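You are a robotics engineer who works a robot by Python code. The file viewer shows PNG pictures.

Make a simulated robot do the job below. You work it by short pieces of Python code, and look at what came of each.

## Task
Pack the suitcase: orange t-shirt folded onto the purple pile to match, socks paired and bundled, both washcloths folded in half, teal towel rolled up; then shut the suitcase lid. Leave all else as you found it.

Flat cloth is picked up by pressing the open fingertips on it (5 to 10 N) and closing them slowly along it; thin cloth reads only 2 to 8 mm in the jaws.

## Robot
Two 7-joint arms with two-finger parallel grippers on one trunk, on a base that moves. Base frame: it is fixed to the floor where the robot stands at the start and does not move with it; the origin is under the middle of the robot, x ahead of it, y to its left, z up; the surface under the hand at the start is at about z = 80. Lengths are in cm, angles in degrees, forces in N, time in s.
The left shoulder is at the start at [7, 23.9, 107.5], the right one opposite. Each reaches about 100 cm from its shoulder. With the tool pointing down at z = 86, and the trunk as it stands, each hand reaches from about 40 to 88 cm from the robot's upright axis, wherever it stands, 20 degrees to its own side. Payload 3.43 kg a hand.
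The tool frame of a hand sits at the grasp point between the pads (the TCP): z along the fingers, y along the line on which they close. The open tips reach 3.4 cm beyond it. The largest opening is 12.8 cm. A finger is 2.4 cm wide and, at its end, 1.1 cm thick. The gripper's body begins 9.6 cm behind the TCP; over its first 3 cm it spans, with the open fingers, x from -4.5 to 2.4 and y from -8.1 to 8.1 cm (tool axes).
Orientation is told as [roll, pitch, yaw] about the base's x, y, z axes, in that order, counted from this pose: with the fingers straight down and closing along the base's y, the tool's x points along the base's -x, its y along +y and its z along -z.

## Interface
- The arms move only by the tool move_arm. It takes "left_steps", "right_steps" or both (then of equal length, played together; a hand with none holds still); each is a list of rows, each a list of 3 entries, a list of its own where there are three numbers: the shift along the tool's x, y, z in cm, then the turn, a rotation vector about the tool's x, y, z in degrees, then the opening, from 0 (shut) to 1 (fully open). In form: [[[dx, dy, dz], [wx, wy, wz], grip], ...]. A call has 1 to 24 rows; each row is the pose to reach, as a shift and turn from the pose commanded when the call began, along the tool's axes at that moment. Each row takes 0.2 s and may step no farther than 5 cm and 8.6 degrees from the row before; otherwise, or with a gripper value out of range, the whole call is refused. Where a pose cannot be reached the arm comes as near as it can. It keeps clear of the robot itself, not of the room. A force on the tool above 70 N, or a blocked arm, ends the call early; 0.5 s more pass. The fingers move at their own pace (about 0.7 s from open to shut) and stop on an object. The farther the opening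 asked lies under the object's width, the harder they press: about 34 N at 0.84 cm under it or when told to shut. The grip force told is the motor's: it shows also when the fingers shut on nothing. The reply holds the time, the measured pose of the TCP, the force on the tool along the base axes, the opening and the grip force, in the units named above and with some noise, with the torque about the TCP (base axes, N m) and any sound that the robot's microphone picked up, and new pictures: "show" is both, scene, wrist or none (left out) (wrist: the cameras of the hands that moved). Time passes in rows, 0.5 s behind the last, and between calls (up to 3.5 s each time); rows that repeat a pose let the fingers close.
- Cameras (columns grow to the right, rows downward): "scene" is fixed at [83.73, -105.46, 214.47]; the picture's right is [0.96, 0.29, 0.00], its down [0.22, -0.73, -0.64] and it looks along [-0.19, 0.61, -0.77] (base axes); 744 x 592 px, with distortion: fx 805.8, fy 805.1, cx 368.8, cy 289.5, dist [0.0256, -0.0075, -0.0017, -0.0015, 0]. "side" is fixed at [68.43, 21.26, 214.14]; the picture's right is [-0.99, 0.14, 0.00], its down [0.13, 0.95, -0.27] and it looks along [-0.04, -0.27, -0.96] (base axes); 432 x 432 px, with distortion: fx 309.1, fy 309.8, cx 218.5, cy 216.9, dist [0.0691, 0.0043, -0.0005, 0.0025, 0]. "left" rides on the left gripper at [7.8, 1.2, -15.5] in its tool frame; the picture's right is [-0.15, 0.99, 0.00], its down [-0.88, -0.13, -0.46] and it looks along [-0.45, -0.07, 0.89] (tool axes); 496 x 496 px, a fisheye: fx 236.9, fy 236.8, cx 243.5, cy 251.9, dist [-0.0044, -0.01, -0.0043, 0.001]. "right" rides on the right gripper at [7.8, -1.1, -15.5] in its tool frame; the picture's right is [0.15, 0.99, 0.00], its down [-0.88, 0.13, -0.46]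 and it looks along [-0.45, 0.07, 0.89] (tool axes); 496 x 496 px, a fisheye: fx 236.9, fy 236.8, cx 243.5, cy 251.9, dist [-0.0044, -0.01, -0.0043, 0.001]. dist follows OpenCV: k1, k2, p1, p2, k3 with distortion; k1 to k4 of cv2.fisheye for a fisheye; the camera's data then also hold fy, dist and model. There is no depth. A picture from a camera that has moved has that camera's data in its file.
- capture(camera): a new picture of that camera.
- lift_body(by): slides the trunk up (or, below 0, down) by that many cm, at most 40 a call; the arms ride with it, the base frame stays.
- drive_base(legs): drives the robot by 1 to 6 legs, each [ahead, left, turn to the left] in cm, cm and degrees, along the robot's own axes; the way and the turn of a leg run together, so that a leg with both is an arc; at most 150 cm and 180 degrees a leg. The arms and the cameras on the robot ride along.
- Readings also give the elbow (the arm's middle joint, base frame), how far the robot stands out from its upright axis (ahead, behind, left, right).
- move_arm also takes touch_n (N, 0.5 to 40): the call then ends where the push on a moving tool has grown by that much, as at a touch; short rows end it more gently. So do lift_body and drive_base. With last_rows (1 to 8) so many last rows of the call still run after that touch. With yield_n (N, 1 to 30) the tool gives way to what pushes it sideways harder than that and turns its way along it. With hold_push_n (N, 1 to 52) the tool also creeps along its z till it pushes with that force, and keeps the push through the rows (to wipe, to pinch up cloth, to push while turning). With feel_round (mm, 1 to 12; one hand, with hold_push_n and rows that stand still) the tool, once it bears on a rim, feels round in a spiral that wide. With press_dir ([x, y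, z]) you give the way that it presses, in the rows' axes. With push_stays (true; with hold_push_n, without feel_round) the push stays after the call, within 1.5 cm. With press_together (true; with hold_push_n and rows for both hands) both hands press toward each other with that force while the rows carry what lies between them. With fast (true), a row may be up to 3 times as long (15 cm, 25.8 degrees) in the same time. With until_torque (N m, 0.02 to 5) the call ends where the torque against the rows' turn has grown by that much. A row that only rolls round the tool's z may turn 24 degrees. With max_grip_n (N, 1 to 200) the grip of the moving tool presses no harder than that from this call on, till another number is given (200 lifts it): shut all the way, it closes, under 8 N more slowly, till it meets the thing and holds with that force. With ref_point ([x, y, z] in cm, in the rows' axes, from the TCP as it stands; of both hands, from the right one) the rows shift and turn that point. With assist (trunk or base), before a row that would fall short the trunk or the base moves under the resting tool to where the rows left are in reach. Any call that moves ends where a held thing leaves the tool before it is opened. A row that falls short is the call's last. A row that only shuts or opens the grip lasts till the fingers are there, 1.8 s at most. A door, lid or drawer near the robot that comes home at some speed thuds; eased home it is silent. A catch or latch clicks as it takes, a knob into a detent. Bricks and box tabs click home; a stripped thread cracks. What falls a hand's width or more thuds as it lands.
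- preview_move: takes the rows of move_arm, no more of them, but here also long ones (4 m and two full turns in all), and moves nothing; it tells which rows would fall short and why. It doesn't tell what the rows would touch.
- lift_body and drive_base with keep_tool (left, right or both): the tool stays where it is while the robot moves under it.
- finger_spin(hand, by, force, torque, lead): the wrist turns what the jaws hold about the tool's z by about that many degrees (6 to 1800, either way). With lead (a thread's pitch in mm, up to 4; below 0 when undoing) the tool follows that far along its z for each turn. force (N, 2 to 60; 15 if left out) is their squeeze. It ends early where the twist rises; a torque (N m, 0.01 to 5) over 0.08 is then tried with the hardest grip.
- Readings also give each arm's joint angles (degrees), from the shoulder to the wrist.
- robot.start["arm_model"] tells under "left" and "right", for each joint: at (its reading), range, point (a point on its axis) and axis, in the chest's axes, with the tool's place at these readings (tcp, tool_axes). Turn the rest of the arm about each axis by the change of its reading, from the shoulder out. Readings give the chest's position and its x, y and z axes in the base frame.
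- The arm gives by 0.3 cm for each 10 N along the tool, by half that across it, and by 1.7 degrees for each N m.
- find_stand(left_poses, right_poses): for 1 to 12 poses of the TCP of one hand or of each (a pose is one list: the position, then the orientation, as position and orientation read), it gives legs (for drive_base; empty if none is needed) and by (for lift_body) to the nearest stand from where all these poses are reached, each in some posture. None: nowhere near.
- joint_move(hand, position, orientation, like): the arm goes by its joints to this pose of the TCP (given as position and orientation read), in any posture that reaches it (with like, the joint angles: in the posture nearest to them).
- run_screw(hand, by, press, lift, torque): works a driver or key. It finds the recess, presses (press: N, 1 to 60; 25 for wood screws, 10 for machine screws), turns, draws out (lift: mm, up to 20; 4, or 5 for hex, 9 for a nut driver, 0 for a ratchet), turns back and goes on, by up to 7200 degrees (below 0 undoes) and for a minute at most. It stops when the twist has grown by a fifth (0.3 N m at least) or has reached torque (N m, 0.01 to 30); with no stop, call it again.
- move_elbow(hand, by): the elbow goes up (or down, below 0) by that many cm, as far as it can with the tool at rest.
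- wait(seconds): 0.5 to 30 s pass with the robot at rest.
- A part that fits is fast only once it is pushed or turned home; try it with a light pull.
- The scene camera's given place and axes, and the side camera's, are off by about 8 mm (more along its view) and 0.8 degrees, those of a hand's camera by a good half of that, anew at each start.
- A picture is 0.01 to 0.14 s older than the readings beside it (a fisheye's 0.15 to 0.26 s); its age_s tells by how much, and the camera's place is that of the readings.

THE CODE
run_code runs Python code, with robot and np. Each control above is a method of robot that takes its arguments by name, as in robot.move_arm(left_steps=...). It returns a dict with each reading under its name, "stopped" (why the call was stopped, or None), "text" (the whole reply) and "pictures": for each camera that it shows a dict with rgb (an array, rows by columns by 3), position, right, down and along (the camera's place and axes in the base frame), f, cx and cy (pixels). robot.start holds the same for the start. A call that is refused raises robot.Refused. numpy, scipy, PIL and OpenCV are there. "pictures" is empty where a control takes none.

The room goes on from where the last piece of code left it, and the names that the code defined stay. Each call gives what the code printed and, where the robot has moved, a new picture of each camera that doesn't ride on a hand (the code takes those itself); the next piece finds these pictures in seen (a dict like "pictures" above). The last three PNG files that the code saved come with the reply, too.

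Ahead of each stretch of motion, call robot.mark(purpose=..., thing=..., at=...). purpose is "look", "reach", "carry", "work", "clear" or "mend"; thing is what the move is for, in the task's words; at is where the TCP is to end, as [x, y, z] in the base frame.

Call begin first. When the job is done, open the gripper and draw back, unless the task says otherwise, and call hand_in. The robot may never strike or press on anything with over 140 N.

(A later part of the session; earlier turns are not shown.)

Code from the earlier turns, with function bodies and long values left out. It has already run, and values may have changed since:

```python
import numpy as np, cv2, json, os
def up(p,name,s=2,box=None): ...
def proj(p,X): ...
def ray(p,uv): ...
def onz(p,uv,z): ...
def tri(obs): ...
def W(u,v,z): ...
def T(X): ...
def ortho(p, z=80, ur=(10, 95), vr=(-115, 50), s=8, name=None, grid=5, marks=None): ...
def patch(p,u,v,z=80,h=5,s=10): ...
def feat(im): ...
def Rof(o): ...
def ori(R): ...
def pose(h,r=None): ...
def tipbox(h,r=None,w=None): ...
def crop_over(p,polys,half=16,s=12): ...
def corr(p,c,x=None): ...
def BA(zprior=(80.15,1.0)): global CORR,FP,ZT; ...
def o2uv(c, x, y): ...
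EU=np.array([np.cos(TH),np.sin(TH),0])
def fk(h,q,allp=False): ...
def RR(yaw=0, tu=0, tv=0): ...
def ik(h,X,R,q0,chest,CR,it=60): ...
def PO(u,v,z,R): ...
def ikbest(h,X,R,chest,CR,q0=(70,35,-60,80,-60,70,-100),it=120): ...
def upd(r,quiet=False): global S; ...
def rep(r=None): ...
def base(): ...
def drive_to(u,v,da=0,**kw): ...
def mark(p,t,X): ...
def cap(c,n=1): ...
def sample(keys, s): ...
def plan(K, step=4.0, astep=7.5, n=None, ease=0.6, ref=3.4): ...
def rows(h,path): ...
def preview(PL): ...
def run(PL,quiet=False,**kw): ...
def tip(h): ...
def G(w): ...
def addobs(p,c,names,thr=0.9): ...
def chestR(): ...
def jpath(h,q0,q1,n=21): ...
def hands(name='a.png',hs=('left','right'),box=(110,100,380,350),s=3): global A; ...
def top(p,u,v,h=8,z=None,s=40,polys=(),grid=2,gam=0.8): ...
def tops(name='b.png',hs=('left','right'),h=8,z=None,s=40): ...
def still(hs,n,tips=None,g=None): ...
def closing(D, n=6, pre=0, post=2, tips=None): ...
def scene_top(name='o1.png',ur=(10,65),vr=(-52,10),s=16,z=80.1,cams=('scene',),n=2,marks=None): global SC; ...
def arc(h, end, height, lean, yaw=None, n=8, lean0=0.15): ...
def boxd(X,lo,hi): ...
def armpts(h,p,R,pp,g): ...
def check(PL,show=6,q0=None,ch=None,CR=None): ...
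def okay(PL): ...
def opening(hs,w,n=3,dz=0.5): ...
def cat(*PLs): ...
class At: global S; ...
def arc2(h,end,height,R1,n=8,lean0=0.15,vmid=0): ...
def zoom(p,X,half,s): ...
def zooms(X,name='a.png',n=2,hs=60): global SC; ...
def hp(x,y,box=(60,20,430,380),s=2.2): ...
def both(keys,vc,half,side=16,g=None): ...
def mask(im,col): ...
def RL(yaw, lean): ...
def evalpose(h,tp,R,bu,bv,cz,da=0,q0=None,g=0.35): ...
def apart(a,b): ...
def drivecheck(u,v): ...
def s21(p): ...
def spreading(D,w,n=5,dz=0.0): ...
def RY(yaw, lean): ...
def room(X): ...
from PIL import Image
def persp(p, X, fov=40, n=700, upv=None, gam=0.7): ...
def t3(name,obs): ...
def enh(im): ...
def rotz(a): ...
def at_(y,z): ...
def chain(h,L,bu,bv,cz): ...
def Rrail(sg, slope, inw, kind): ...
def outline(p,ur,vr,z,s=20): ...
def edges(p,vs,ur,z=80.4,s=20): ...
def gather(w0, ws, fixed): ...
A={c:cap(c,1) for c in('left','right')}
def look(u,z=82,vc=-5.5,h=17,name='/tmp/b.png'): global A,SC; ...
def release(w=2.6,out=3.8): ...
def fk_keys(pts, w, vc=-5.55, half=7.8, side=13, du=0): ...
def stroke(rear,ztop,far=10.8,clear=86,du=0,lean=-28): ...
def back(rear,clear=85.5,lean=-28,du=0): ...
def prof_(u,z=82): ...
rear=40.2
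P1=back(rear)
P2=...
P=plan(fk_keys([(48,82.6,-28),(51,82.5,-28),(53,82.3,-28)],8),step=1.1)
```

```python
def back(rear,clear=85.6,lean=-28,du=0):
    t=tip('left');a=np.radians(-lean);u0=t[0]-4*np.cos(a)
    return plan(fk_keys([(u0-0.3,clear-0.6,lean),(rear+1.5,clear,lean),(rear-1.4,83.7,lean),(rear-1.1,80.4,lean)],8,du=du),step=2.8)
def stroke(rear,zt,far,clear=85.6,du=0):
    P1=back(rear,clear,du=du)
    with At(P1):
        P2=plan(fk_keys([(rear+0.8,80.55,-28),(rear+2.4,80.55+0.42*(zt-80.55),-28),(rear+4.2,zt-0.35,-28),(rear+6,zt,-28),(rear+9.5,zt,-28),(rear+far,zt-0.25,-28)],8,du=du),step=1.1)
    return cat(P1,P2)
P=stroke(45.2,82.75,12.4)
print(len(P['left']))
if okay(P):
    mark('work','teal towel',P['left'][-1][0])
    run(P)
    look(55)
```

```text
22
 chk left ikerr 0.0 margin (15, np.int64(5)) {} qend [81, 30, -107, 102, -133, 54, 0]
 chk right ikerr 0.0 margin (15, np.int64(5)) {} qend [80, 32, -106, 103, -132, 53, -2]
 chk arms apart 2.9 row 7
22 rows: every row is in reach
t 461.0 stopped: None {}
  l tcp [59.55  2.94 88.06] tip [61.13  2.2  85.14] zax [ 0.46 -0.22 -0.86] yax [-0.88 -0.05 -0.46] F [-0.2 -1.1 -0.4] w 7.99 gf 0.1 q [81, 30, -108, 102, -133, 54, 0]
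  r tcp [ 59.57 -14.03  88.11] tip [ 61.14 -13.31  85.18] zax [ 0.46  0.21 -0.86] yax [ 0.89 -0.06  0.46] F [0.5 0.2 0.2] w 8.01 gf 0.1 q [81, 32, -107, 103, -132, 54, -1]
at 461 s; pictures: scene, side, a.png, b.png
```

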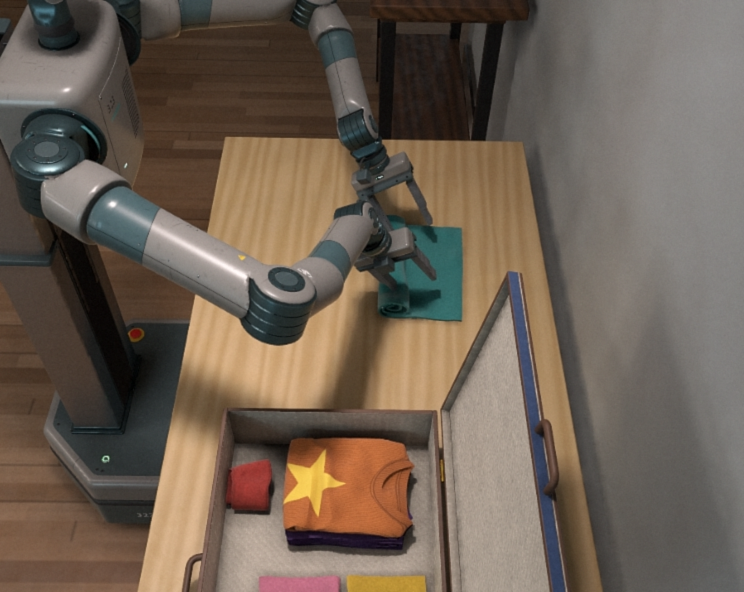

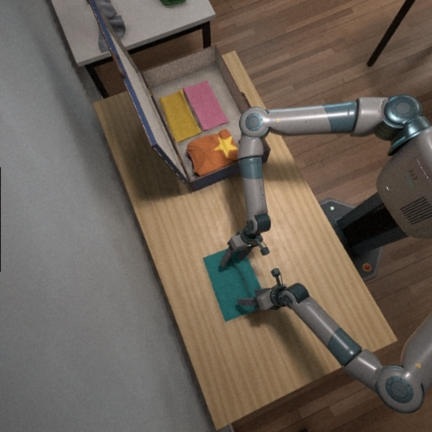

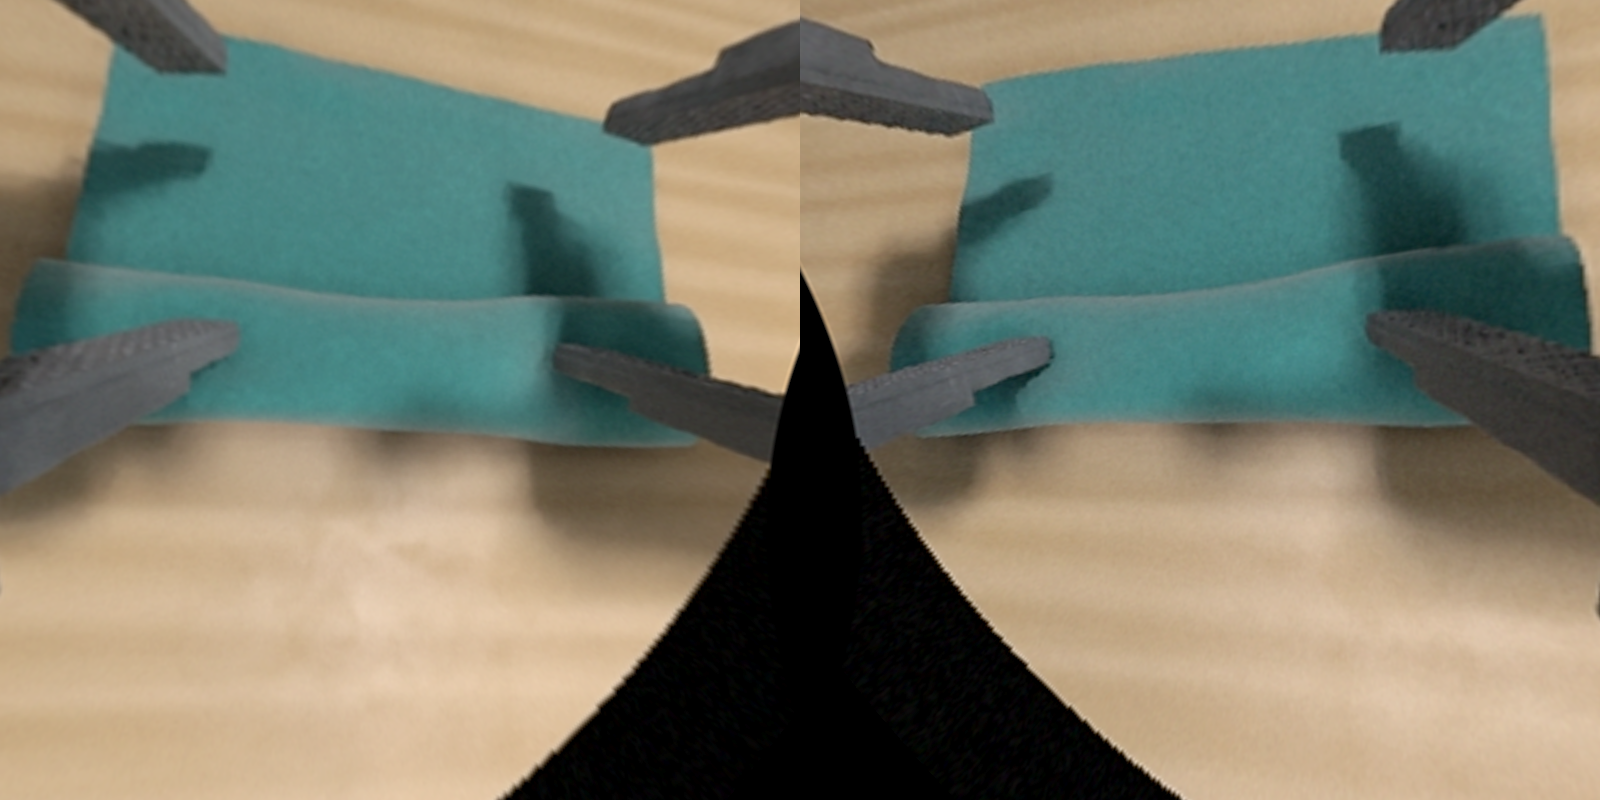

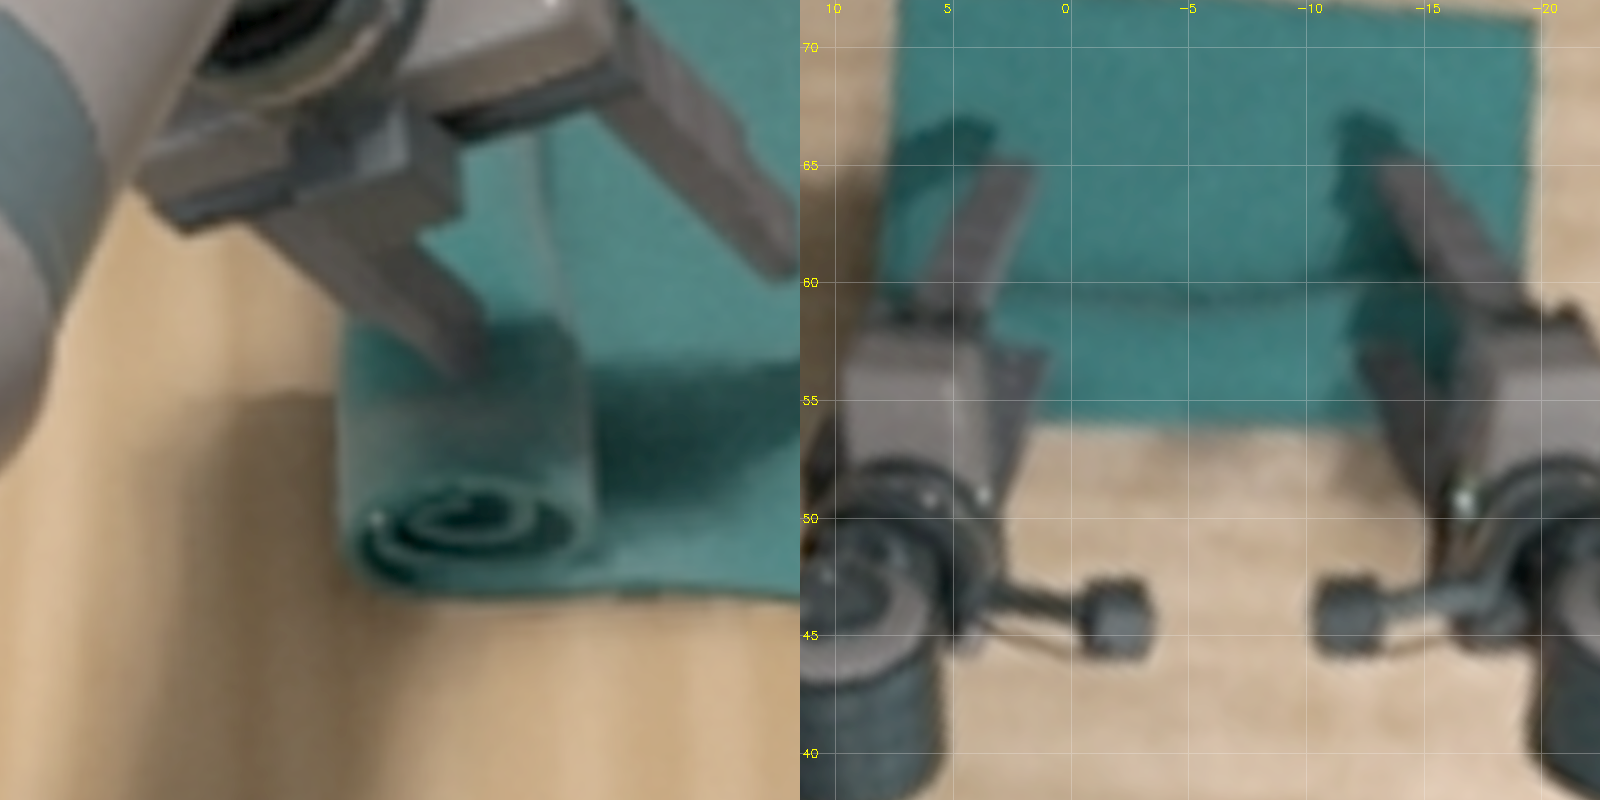

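```python
import inspect
rep()
look(58)
```

```text
t 461.0 stopped: None {}
  l tcp [59.55  2.94 88.06] tip [61.13  2.2  85.14] zax [ 0.46 -0.22 -0.86] yax [-0.88 -0.05 -0.46] F [-0.2 -1.1 -0.4] w 7.99 gf 0.1 q [81, 30, -108, 102, -133, 54, 0]
  r tcp [ 59.57 -14.03  88.11] tip [ 61.14 -13.31  85.18] zax [ 0.46  0.21 -0.86] yax [ 0.89 -0.06  0.46] F [0.5 0.2 0.2] w 8.01 gf 0.1 q [81, 32, -107, 103, -132, 54, -1]
at 461 s; pictures: a.png, b.png
```

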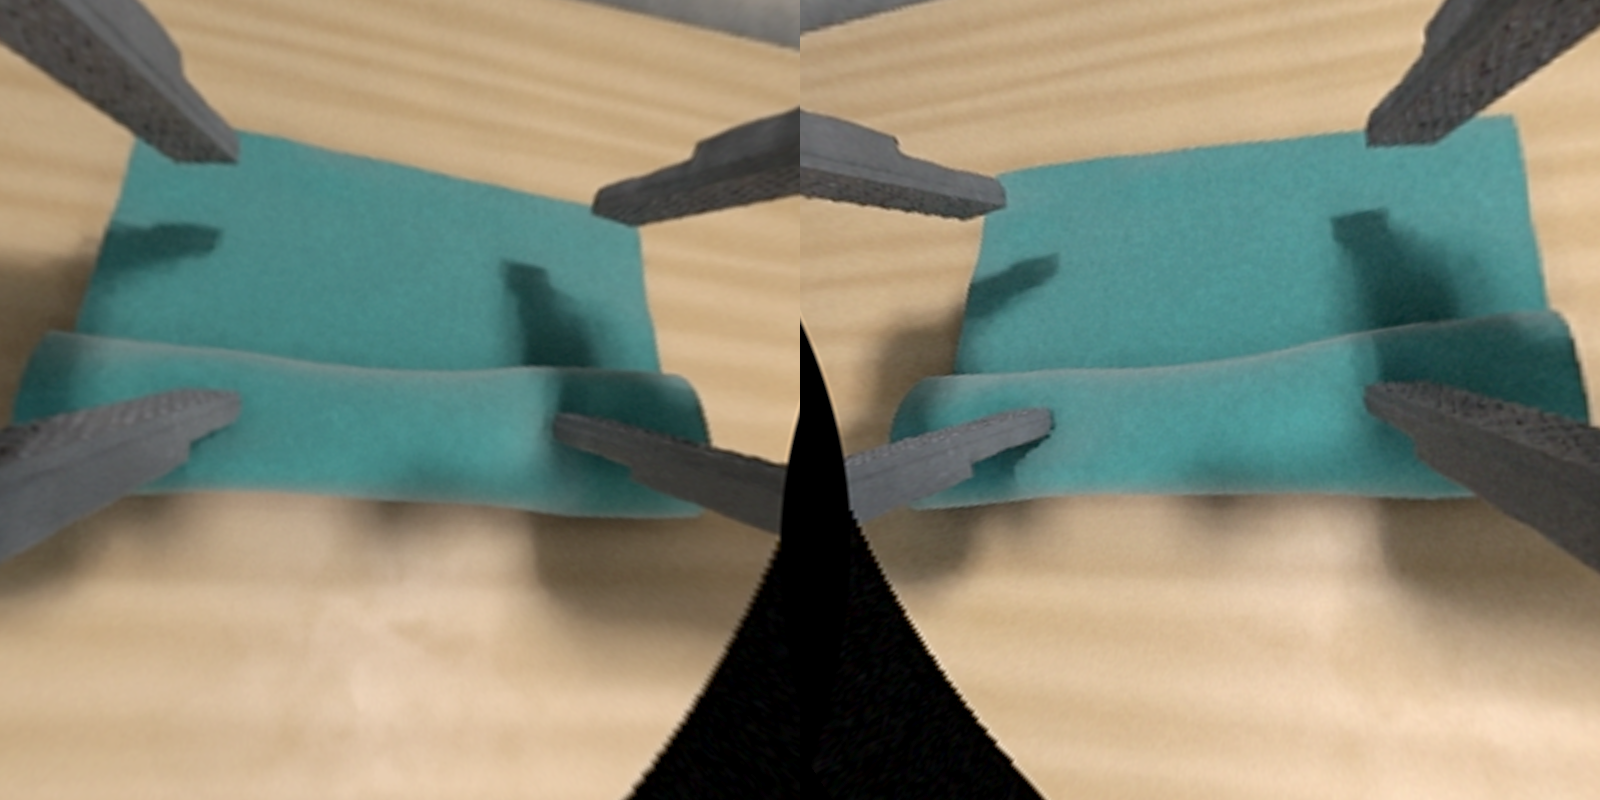

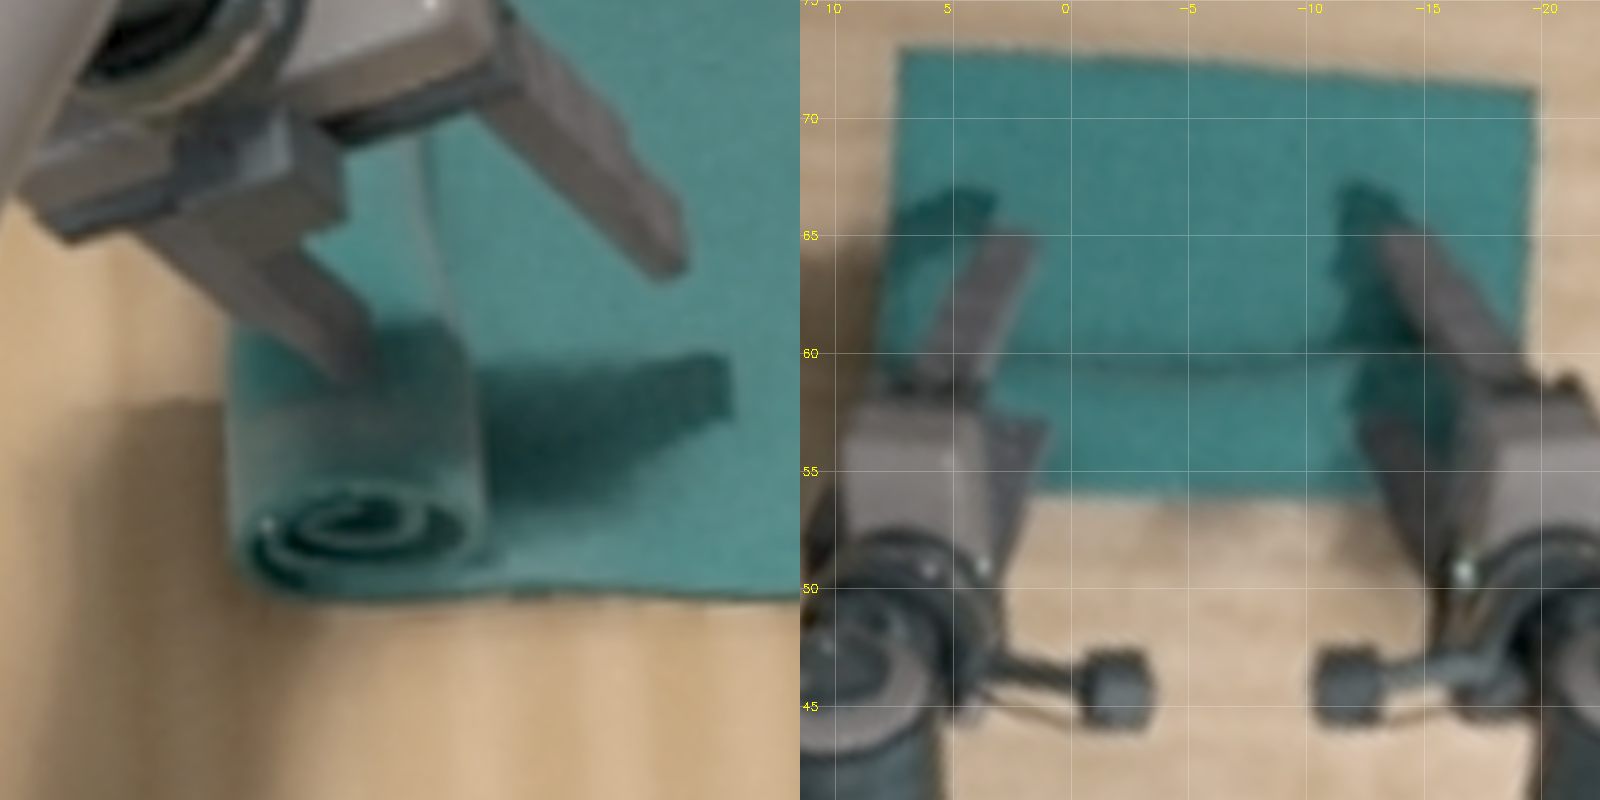

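```python
PL=plan(fk_keys([(58.2,83.05,-28),(60.5,83.25,-28),(63.2,83.05,-28)],8),step=1.1)
print(okay(PL))
mark('work','teal towel',PL['left'][-1][0])
run(PL)
look(60)
```

```text
chk left ikerr 0.0 margin (32, np.int64(5)) {} qend [82, 27, -107, 91, -125, 49, -9]
 chk right ikerr 0.0 margin (32, np.int64(5)) {} qend [82, 29, -107, 92, -125, 48, -11]
 chk arms apart 2.8 row 0
7 rows: every row is in reach
True
t 462.8 stopped: None {}
  l tcp [65.17  3.07 88.6 ] tip [66.75  2.33 85.68] zax [ 0.47 -0.22 -0.86] yax [-0.88 -0.05 -0.47] F [-0.1 -1.2 -1. ] w 7.99 gf 0.0 q [82, 27, -107, 92, -125, 50, -9]
  r tcp [ 65.17 -14.1   88.58] tip [ 66.76 -13.36  85.66] zax [ 0.47  0.22 -0.86] yax [ 0.88 -0.05  0.47] F [ 0.7 -0.2 -0.6] w 8.01 gf 0.0 q [82, 29, -106, 92, -125, 49, -11]
at 463 s; pictures: scene, side, a.png, b.png
```

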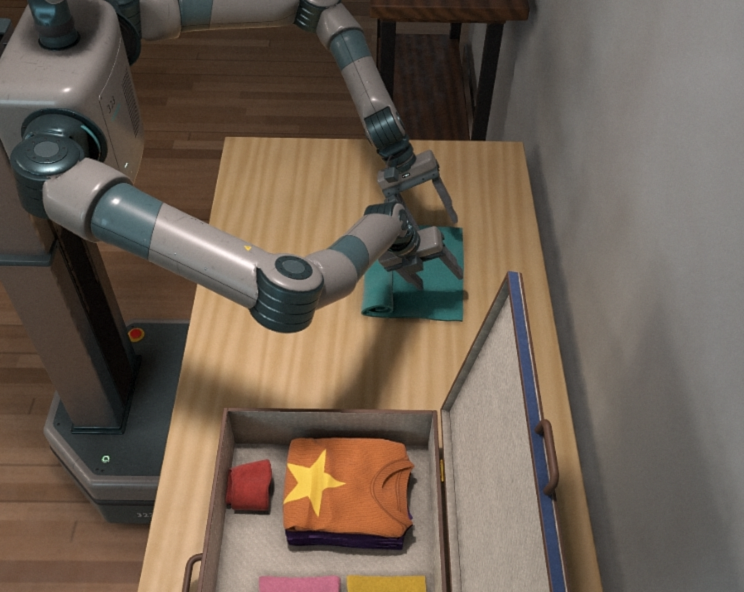

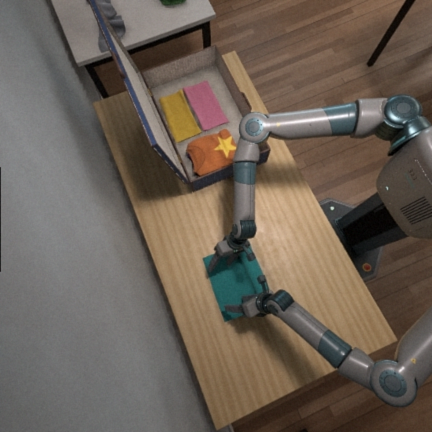

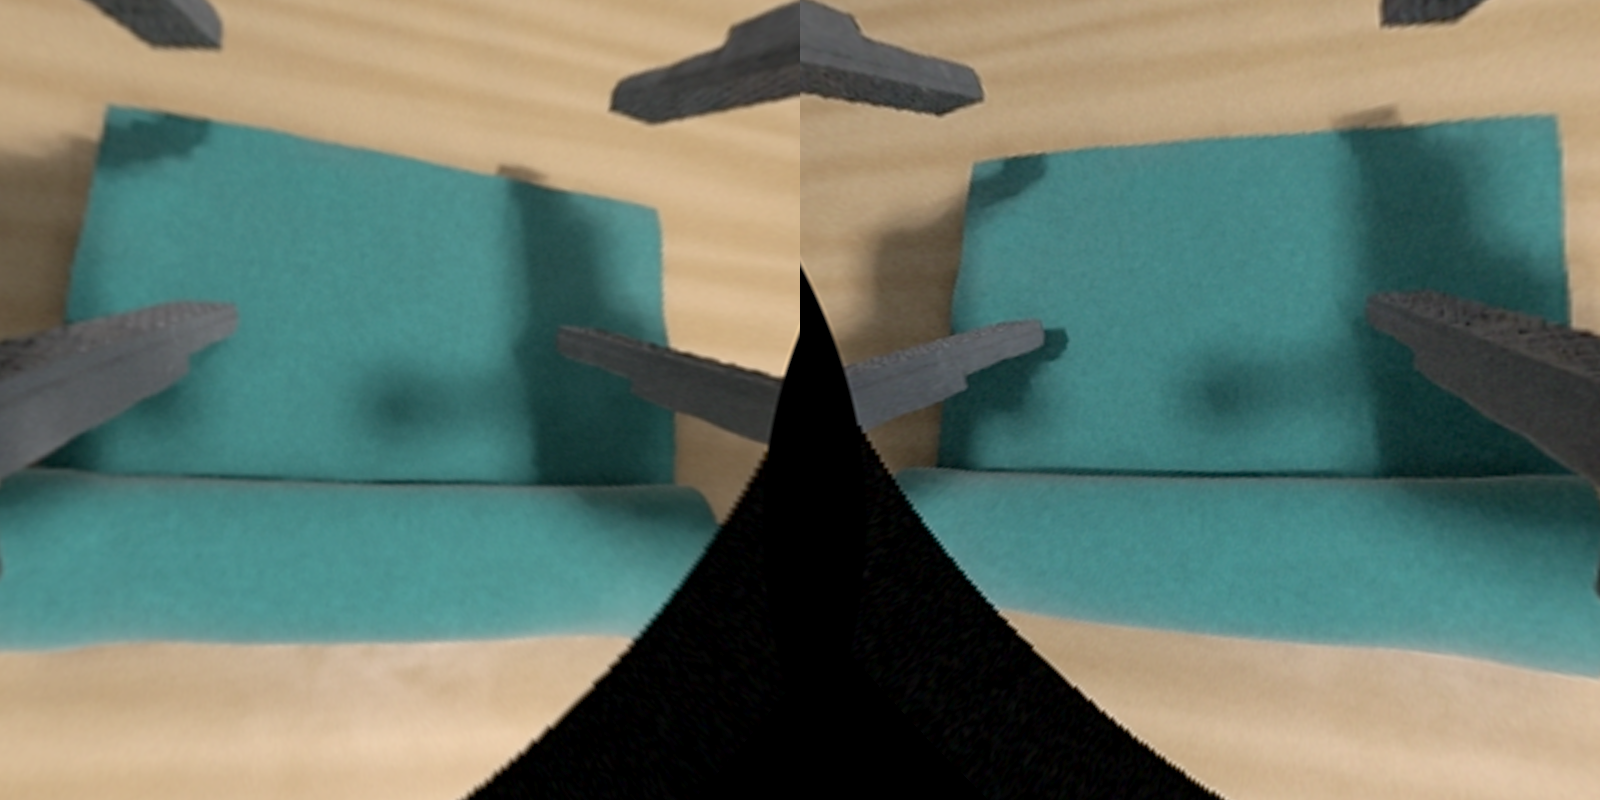

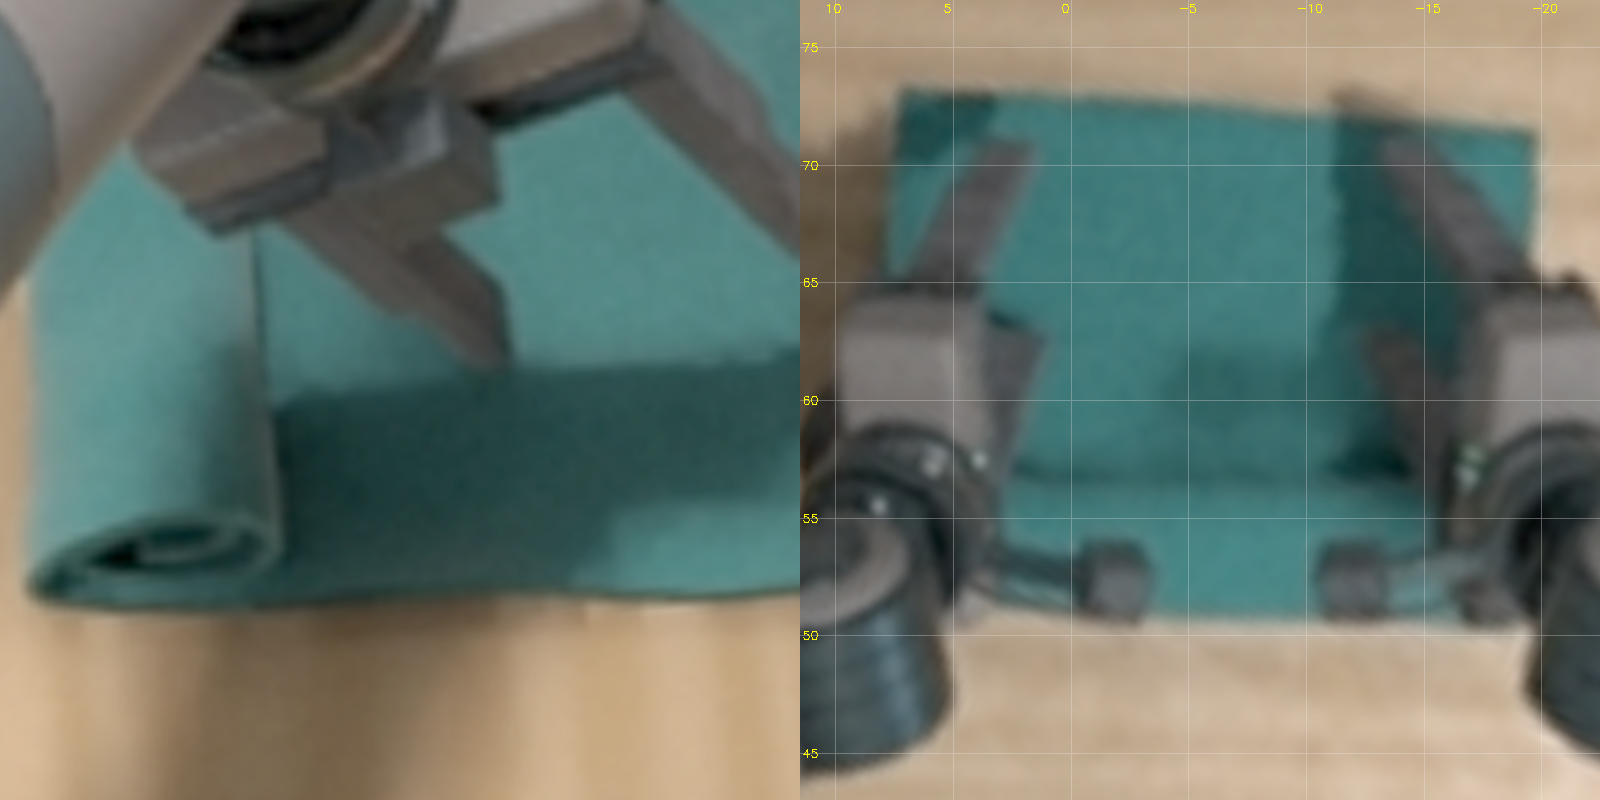

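```python
im=np.hstack([ortho(A[c],z=81.2,ur=(44,78),vr=(-22.5,11.5),s=800/34)[:800,:800] for c in('left','right')])
Image.fromarray(im).save('/tmp/a.png')
```

```text
at 463 s; pictures: a.png
```

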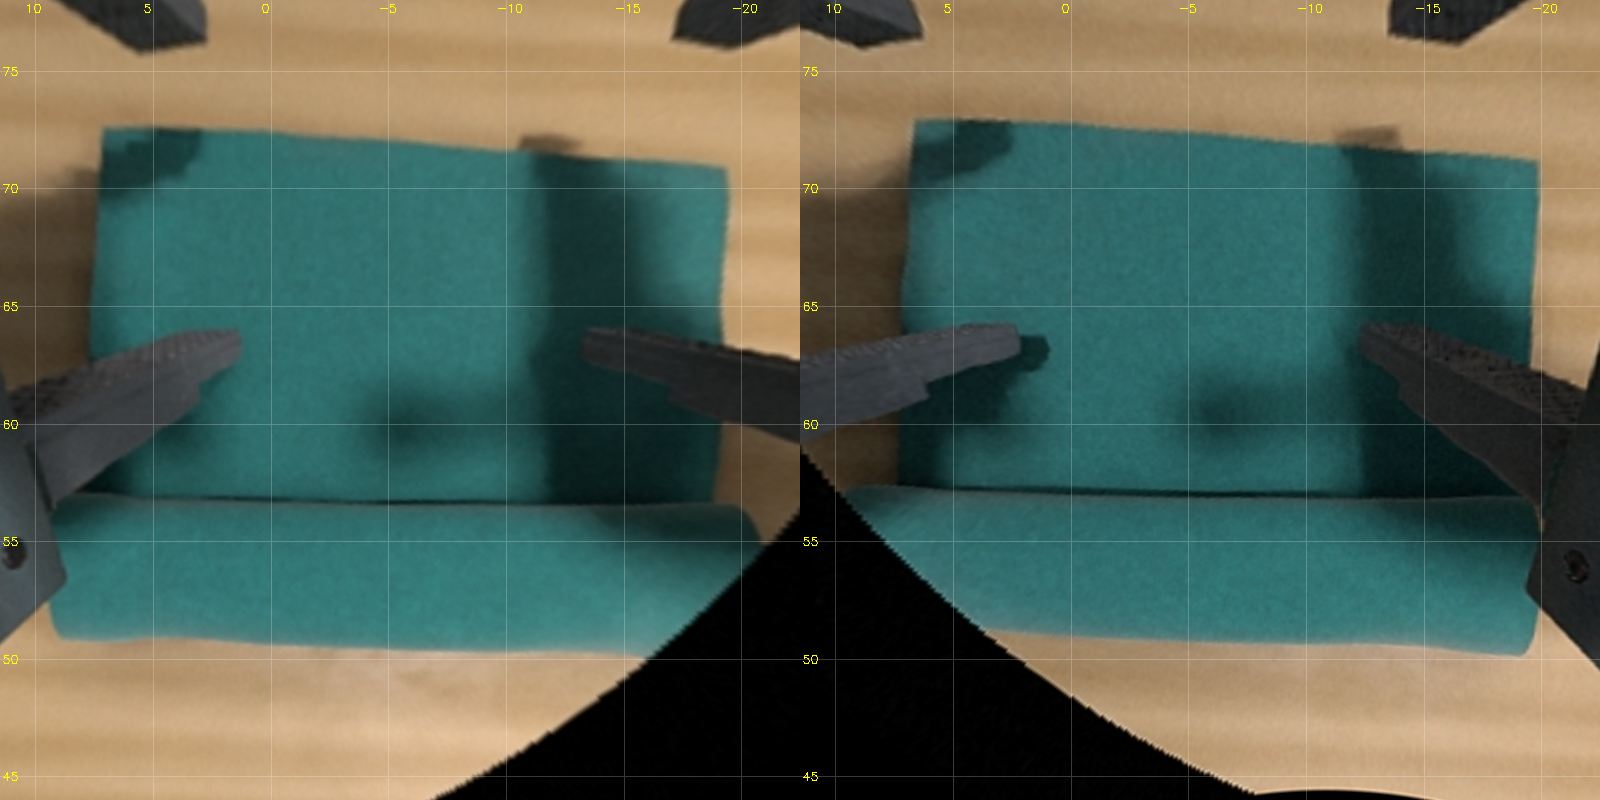

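```python
rear=51.0;du=-0.6
P1=plan(fk_keys([(59.5,84.6,-28),(rear+1.5,85.2,-28),(rear-1.4,83.3,-28),(rear-1.1,80.35,-28)],8,du=du),step=2.8)
with At(P1):
    P2=plan(fk_keys([(rear+1.2,80.45,-28),(rear+2.7,81.6,-28),(rear+4.3,82.6,-28),(rear+6.3,83.1,-28),(rear+8.5,83.15,-28)],8,du=du),step=1.1)
PL=cat(P1,P2)
print(len(P1['left']),len(P2['left']),okay(PL))
for p,R,g in PL['left']:
    t=T(p+3.4*R[:,2]);print(np.round([t[0]-4*np.cos(np.radians(28)),t[2]-4*np.sin(np.radians(28))-0.79],2),end=' ')
mark('work','teal towel',PL['left'][-1][0])
run(PL)
look(59)
```

```text
chk left ikerr 0.0 margin (21, np.int64(5)) {} qend [82, 29, -107, 99, -130, 52, -3]
 chk right ikerr 0.0 margin (20, np.int64(5)) {} qend [82, 31, -107, 101, -130, 52, -4]
 chk arms apart 2.9 row 3
21 rows: every row is in reach
9 12 True
[62.57 83.52] [60.96 84.23] [58.73 84.71] [56.27 84.97] [53.79 85.15] [51.33 84.96] [49.6  83.31] [49.71 81.32] [49.9  80.35] [50.3  80.35] [51.1  80.37] [52.1  80.44] [52.96 80.89] [53.68 81.58] [54.49 82.16] [55.37 82.62] [56.32 82.93] [57.3 83.1] [58.3  83.13] [59.1  83.14] [59.5  83.15] t 467.7 stopped: None {}
  l tcp [61.43  2.92 88.71] tip [63.02  2.19 85.79] zax [ 0.47 -0.22 -0.86] yax [-0.88 -0.05 -0.47] F [-0.6 -0.7 -0.8] w 7.99 gf 0.0 q [82, 29, -108, 99, -130, 52, -2]
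  r tcp [ 60.79 -14.1   88.74] tip [ 62.38 -13.36  85.82] zax [ 0.47  0.22 -0.86] yax [ 0.88 -0.05  0.47] F [ 0.6 -0.3  0.2] w 8.01 gf 0.0 q [82, 32, -108, 101, -131, 52, -3]
at 468 s; pictures: scene, side, a.png, b.png
```

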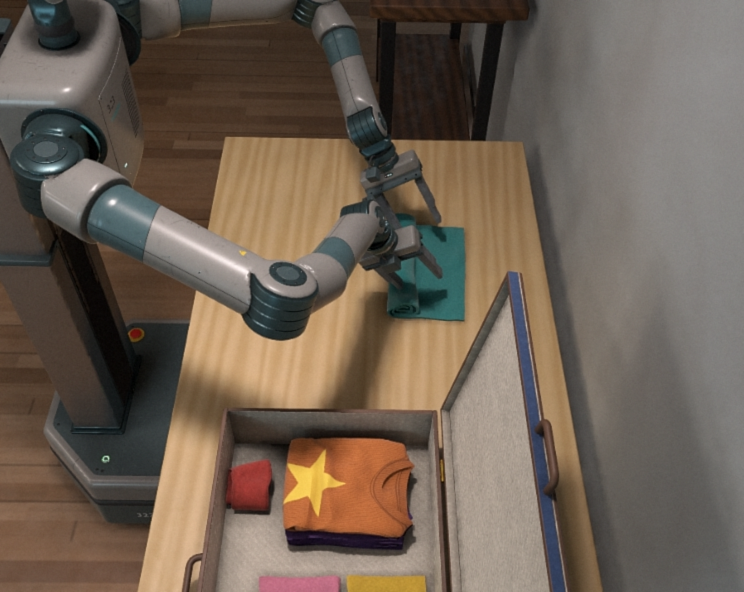

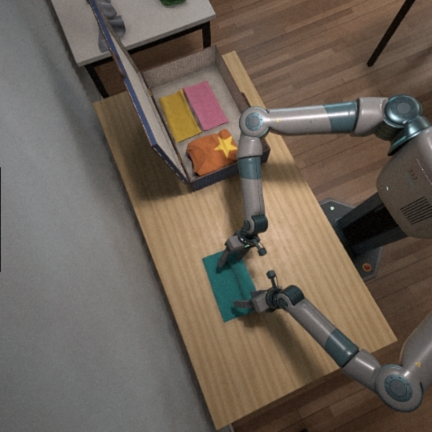

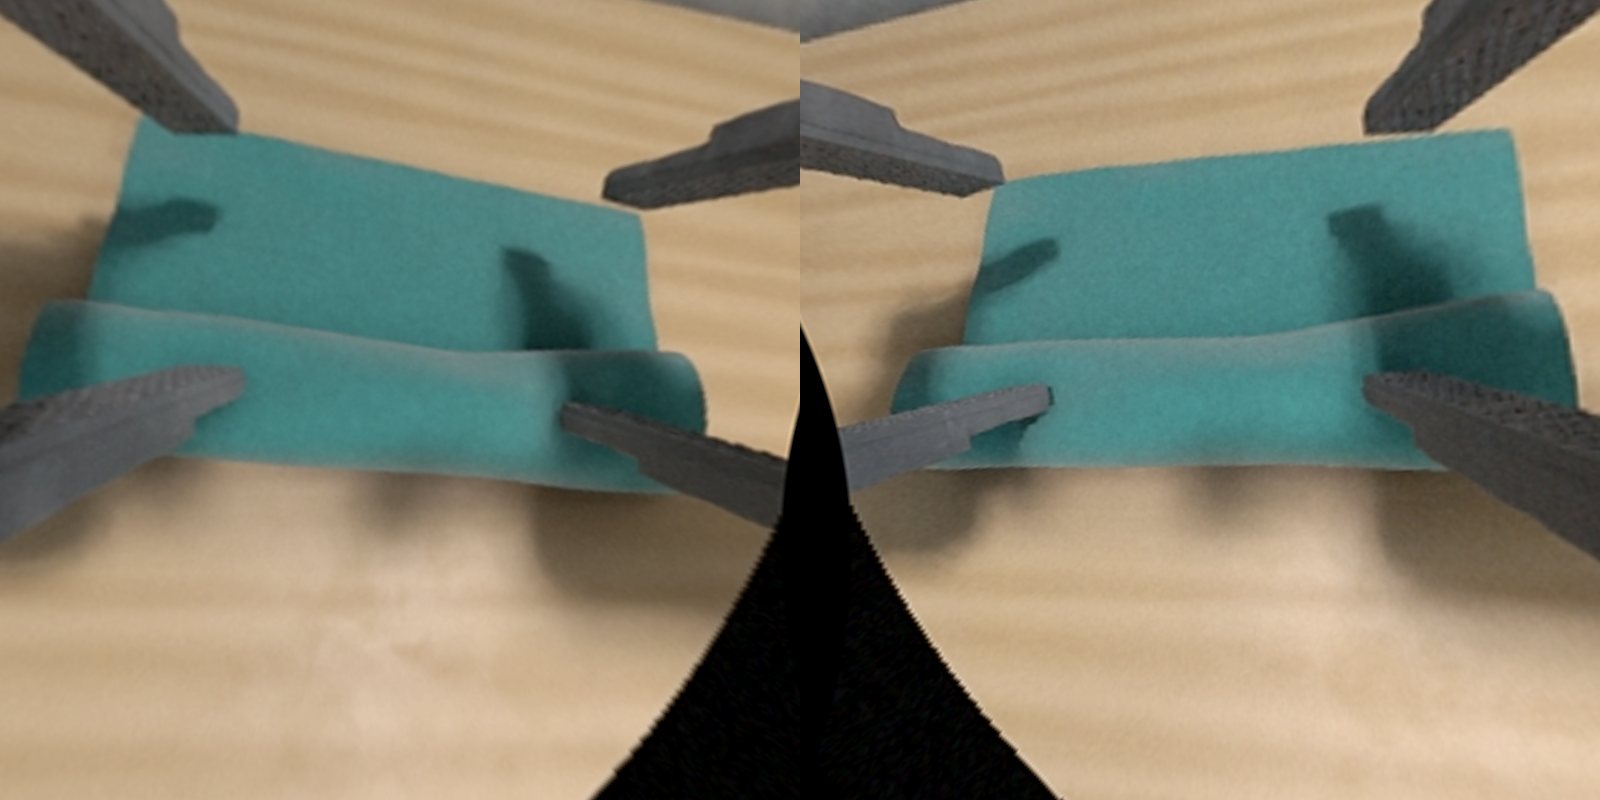

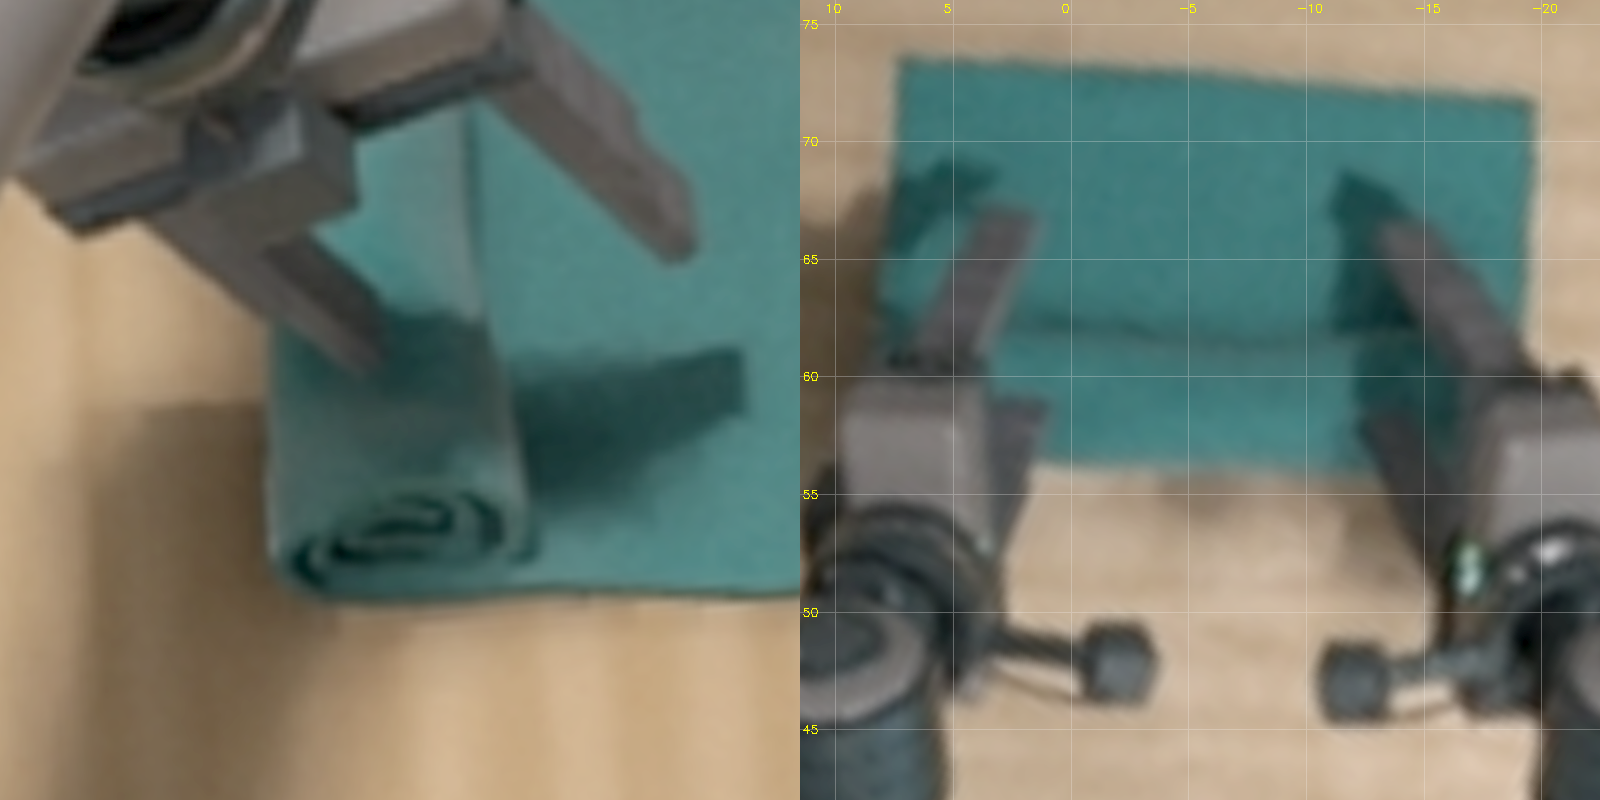

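```python
PL=plan(fk_keys([(61.5,82.85,-28),(63.5,82.55,-28),(65.5,82.1,-28)],8,du=du),step=1.1)
print(okay(PL))
mark('work','teal towel',PL['left'][-1][0])
run(PL)
look(63)
```

```text
chk left ikerr 0.0 margin (35, np.int64(5)) {} qend [82, 25, -108, 85, -122, 46, -12]
 chk right ikerr 0.0 margin (34, np.int64(5)) {} qend [82, 27, -108, 87, -123, 46, -13]
 chk arms apart 2.9 row 6
7 rows: every row is in reach
True
t 469.6 stopped: None {}
  l tcp [67.43  3.   87.73] tip [69.01  2.27 84.81] zax [ 0.46 -0.21 -0.86] yax [-0.88 -0.06 -0.46] F [-0.7 -0.4  0.7] w 7.99 gf 0.0 q [82, 25, -107, 86, -122, 47, -12]
  r tcp [ 66.84 -14.05  87.75] tip [ 68.41 -13.31  84.83] zax [ 0.46  0.22 -0.86] yax [ 0.88 -0.05  0.46] F [-0.4  0.1  0.9] w 8.01 gf 0.0 q [82, 27, -107, 88, -123, 46, -13]
at 470 s; pictures: scene, side, a.png, b.png
```

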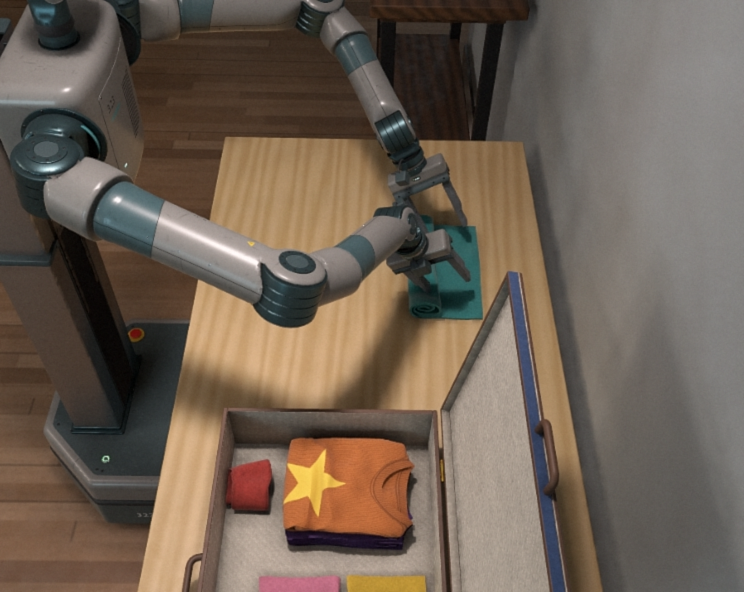

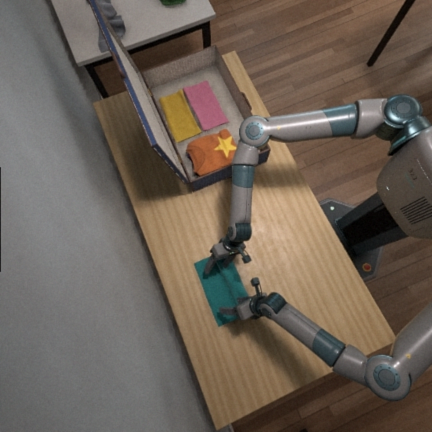

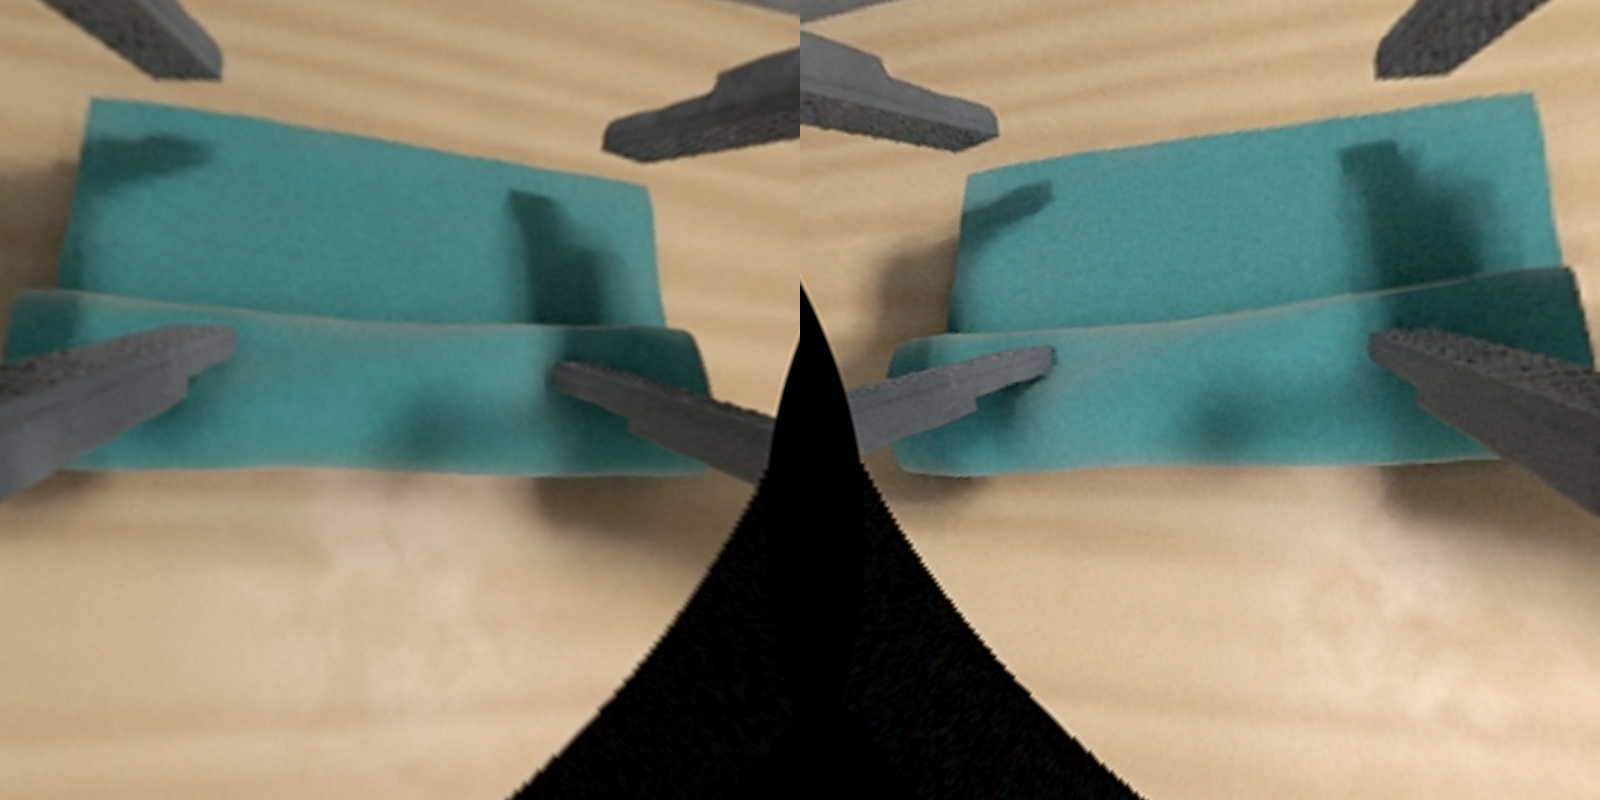

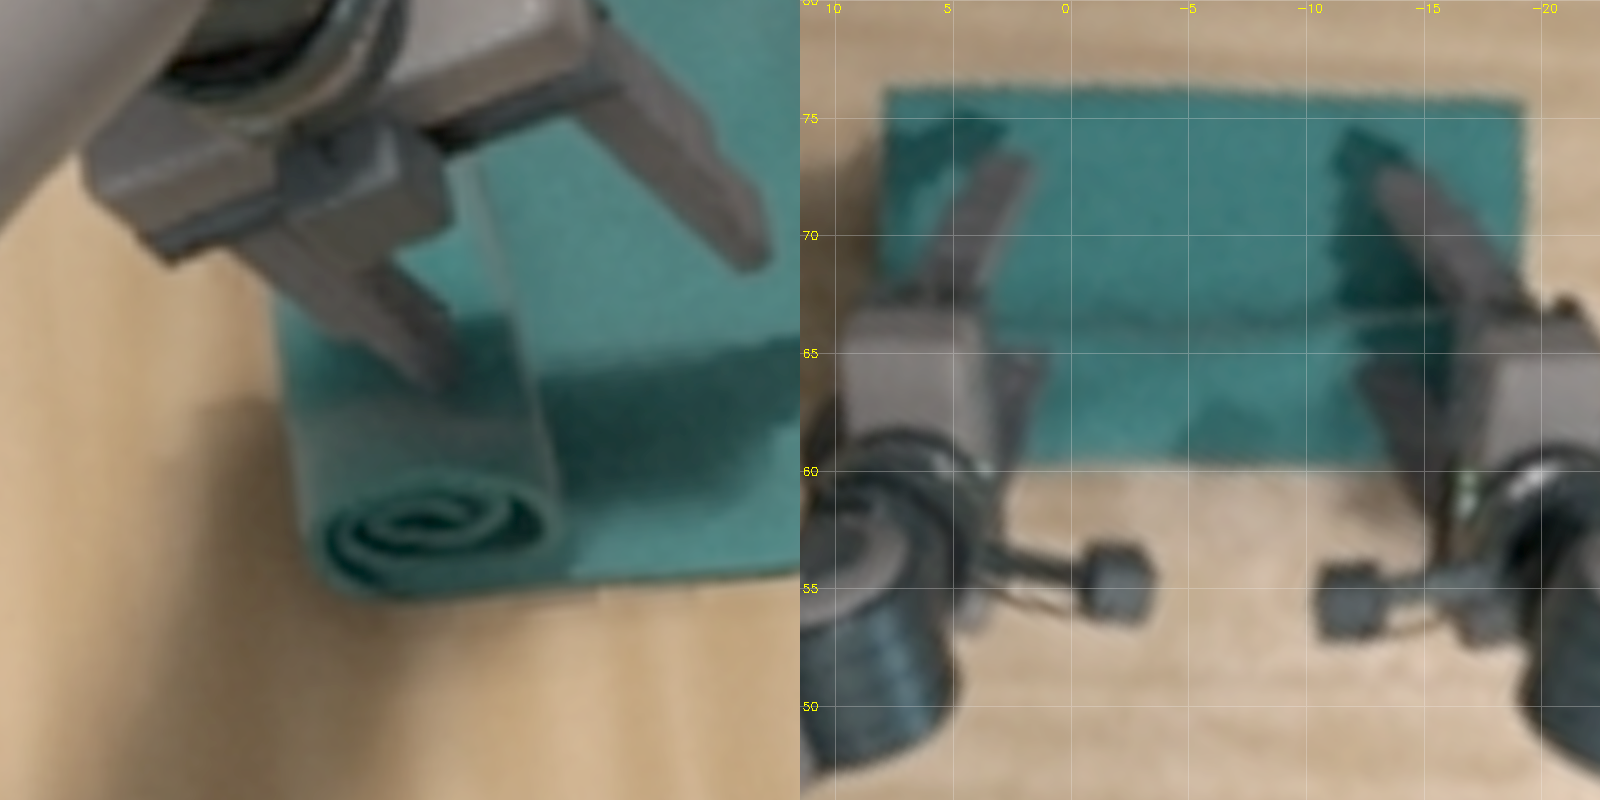

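```python
PL=plan(fk_keys([(65.5,84.4,-28),(63.6,85.4,-28),(60.5,85.3,-28)],8,du=-0.3),step=2.2)
print(okay(PL))
mark('reach','teal towel',PL['left'][-1][0])
run(PL)
look(63)
```

```text
chk left ikerr 0.0 margin (38, np.int64(5)) {} qend [84, 29, -107, 98, -126, 52, -5]
 chk right ikerr 0.0 margin (37, np.int64(5)) {} qend [84, 31, -107, 99, -127, 52, -6]
 chk arms apart 2.9 row 1
5 rows: every row is in reach
True
t 471.3 stopped: None {}
  l tcp [62.5   3.06 90.87] tip [64.07  2.32 87.94] zax [ 0.46 -0.22 -0.86] yax [-0.89 -0.05 -0.46] F [ 0.3 -0.6 -0.9] w 7.99 gf 0.1 q [84, 29, -107, 99, -126, 52, -5]
  r tcp [ 62.17 -14.1   90.84] tip [ 63.78 -13.37  87.93] zax [ 0.47  0.21 -0.85] yax [ 0.88 -0.06  0.47] F [ 1.2 -0.4 -0.6] w 8.01 gf 0.1 q [84, 31, -107, 100, -128, 52, -4]
at 471 s; pictures: scene, side, a.png, b.png
```

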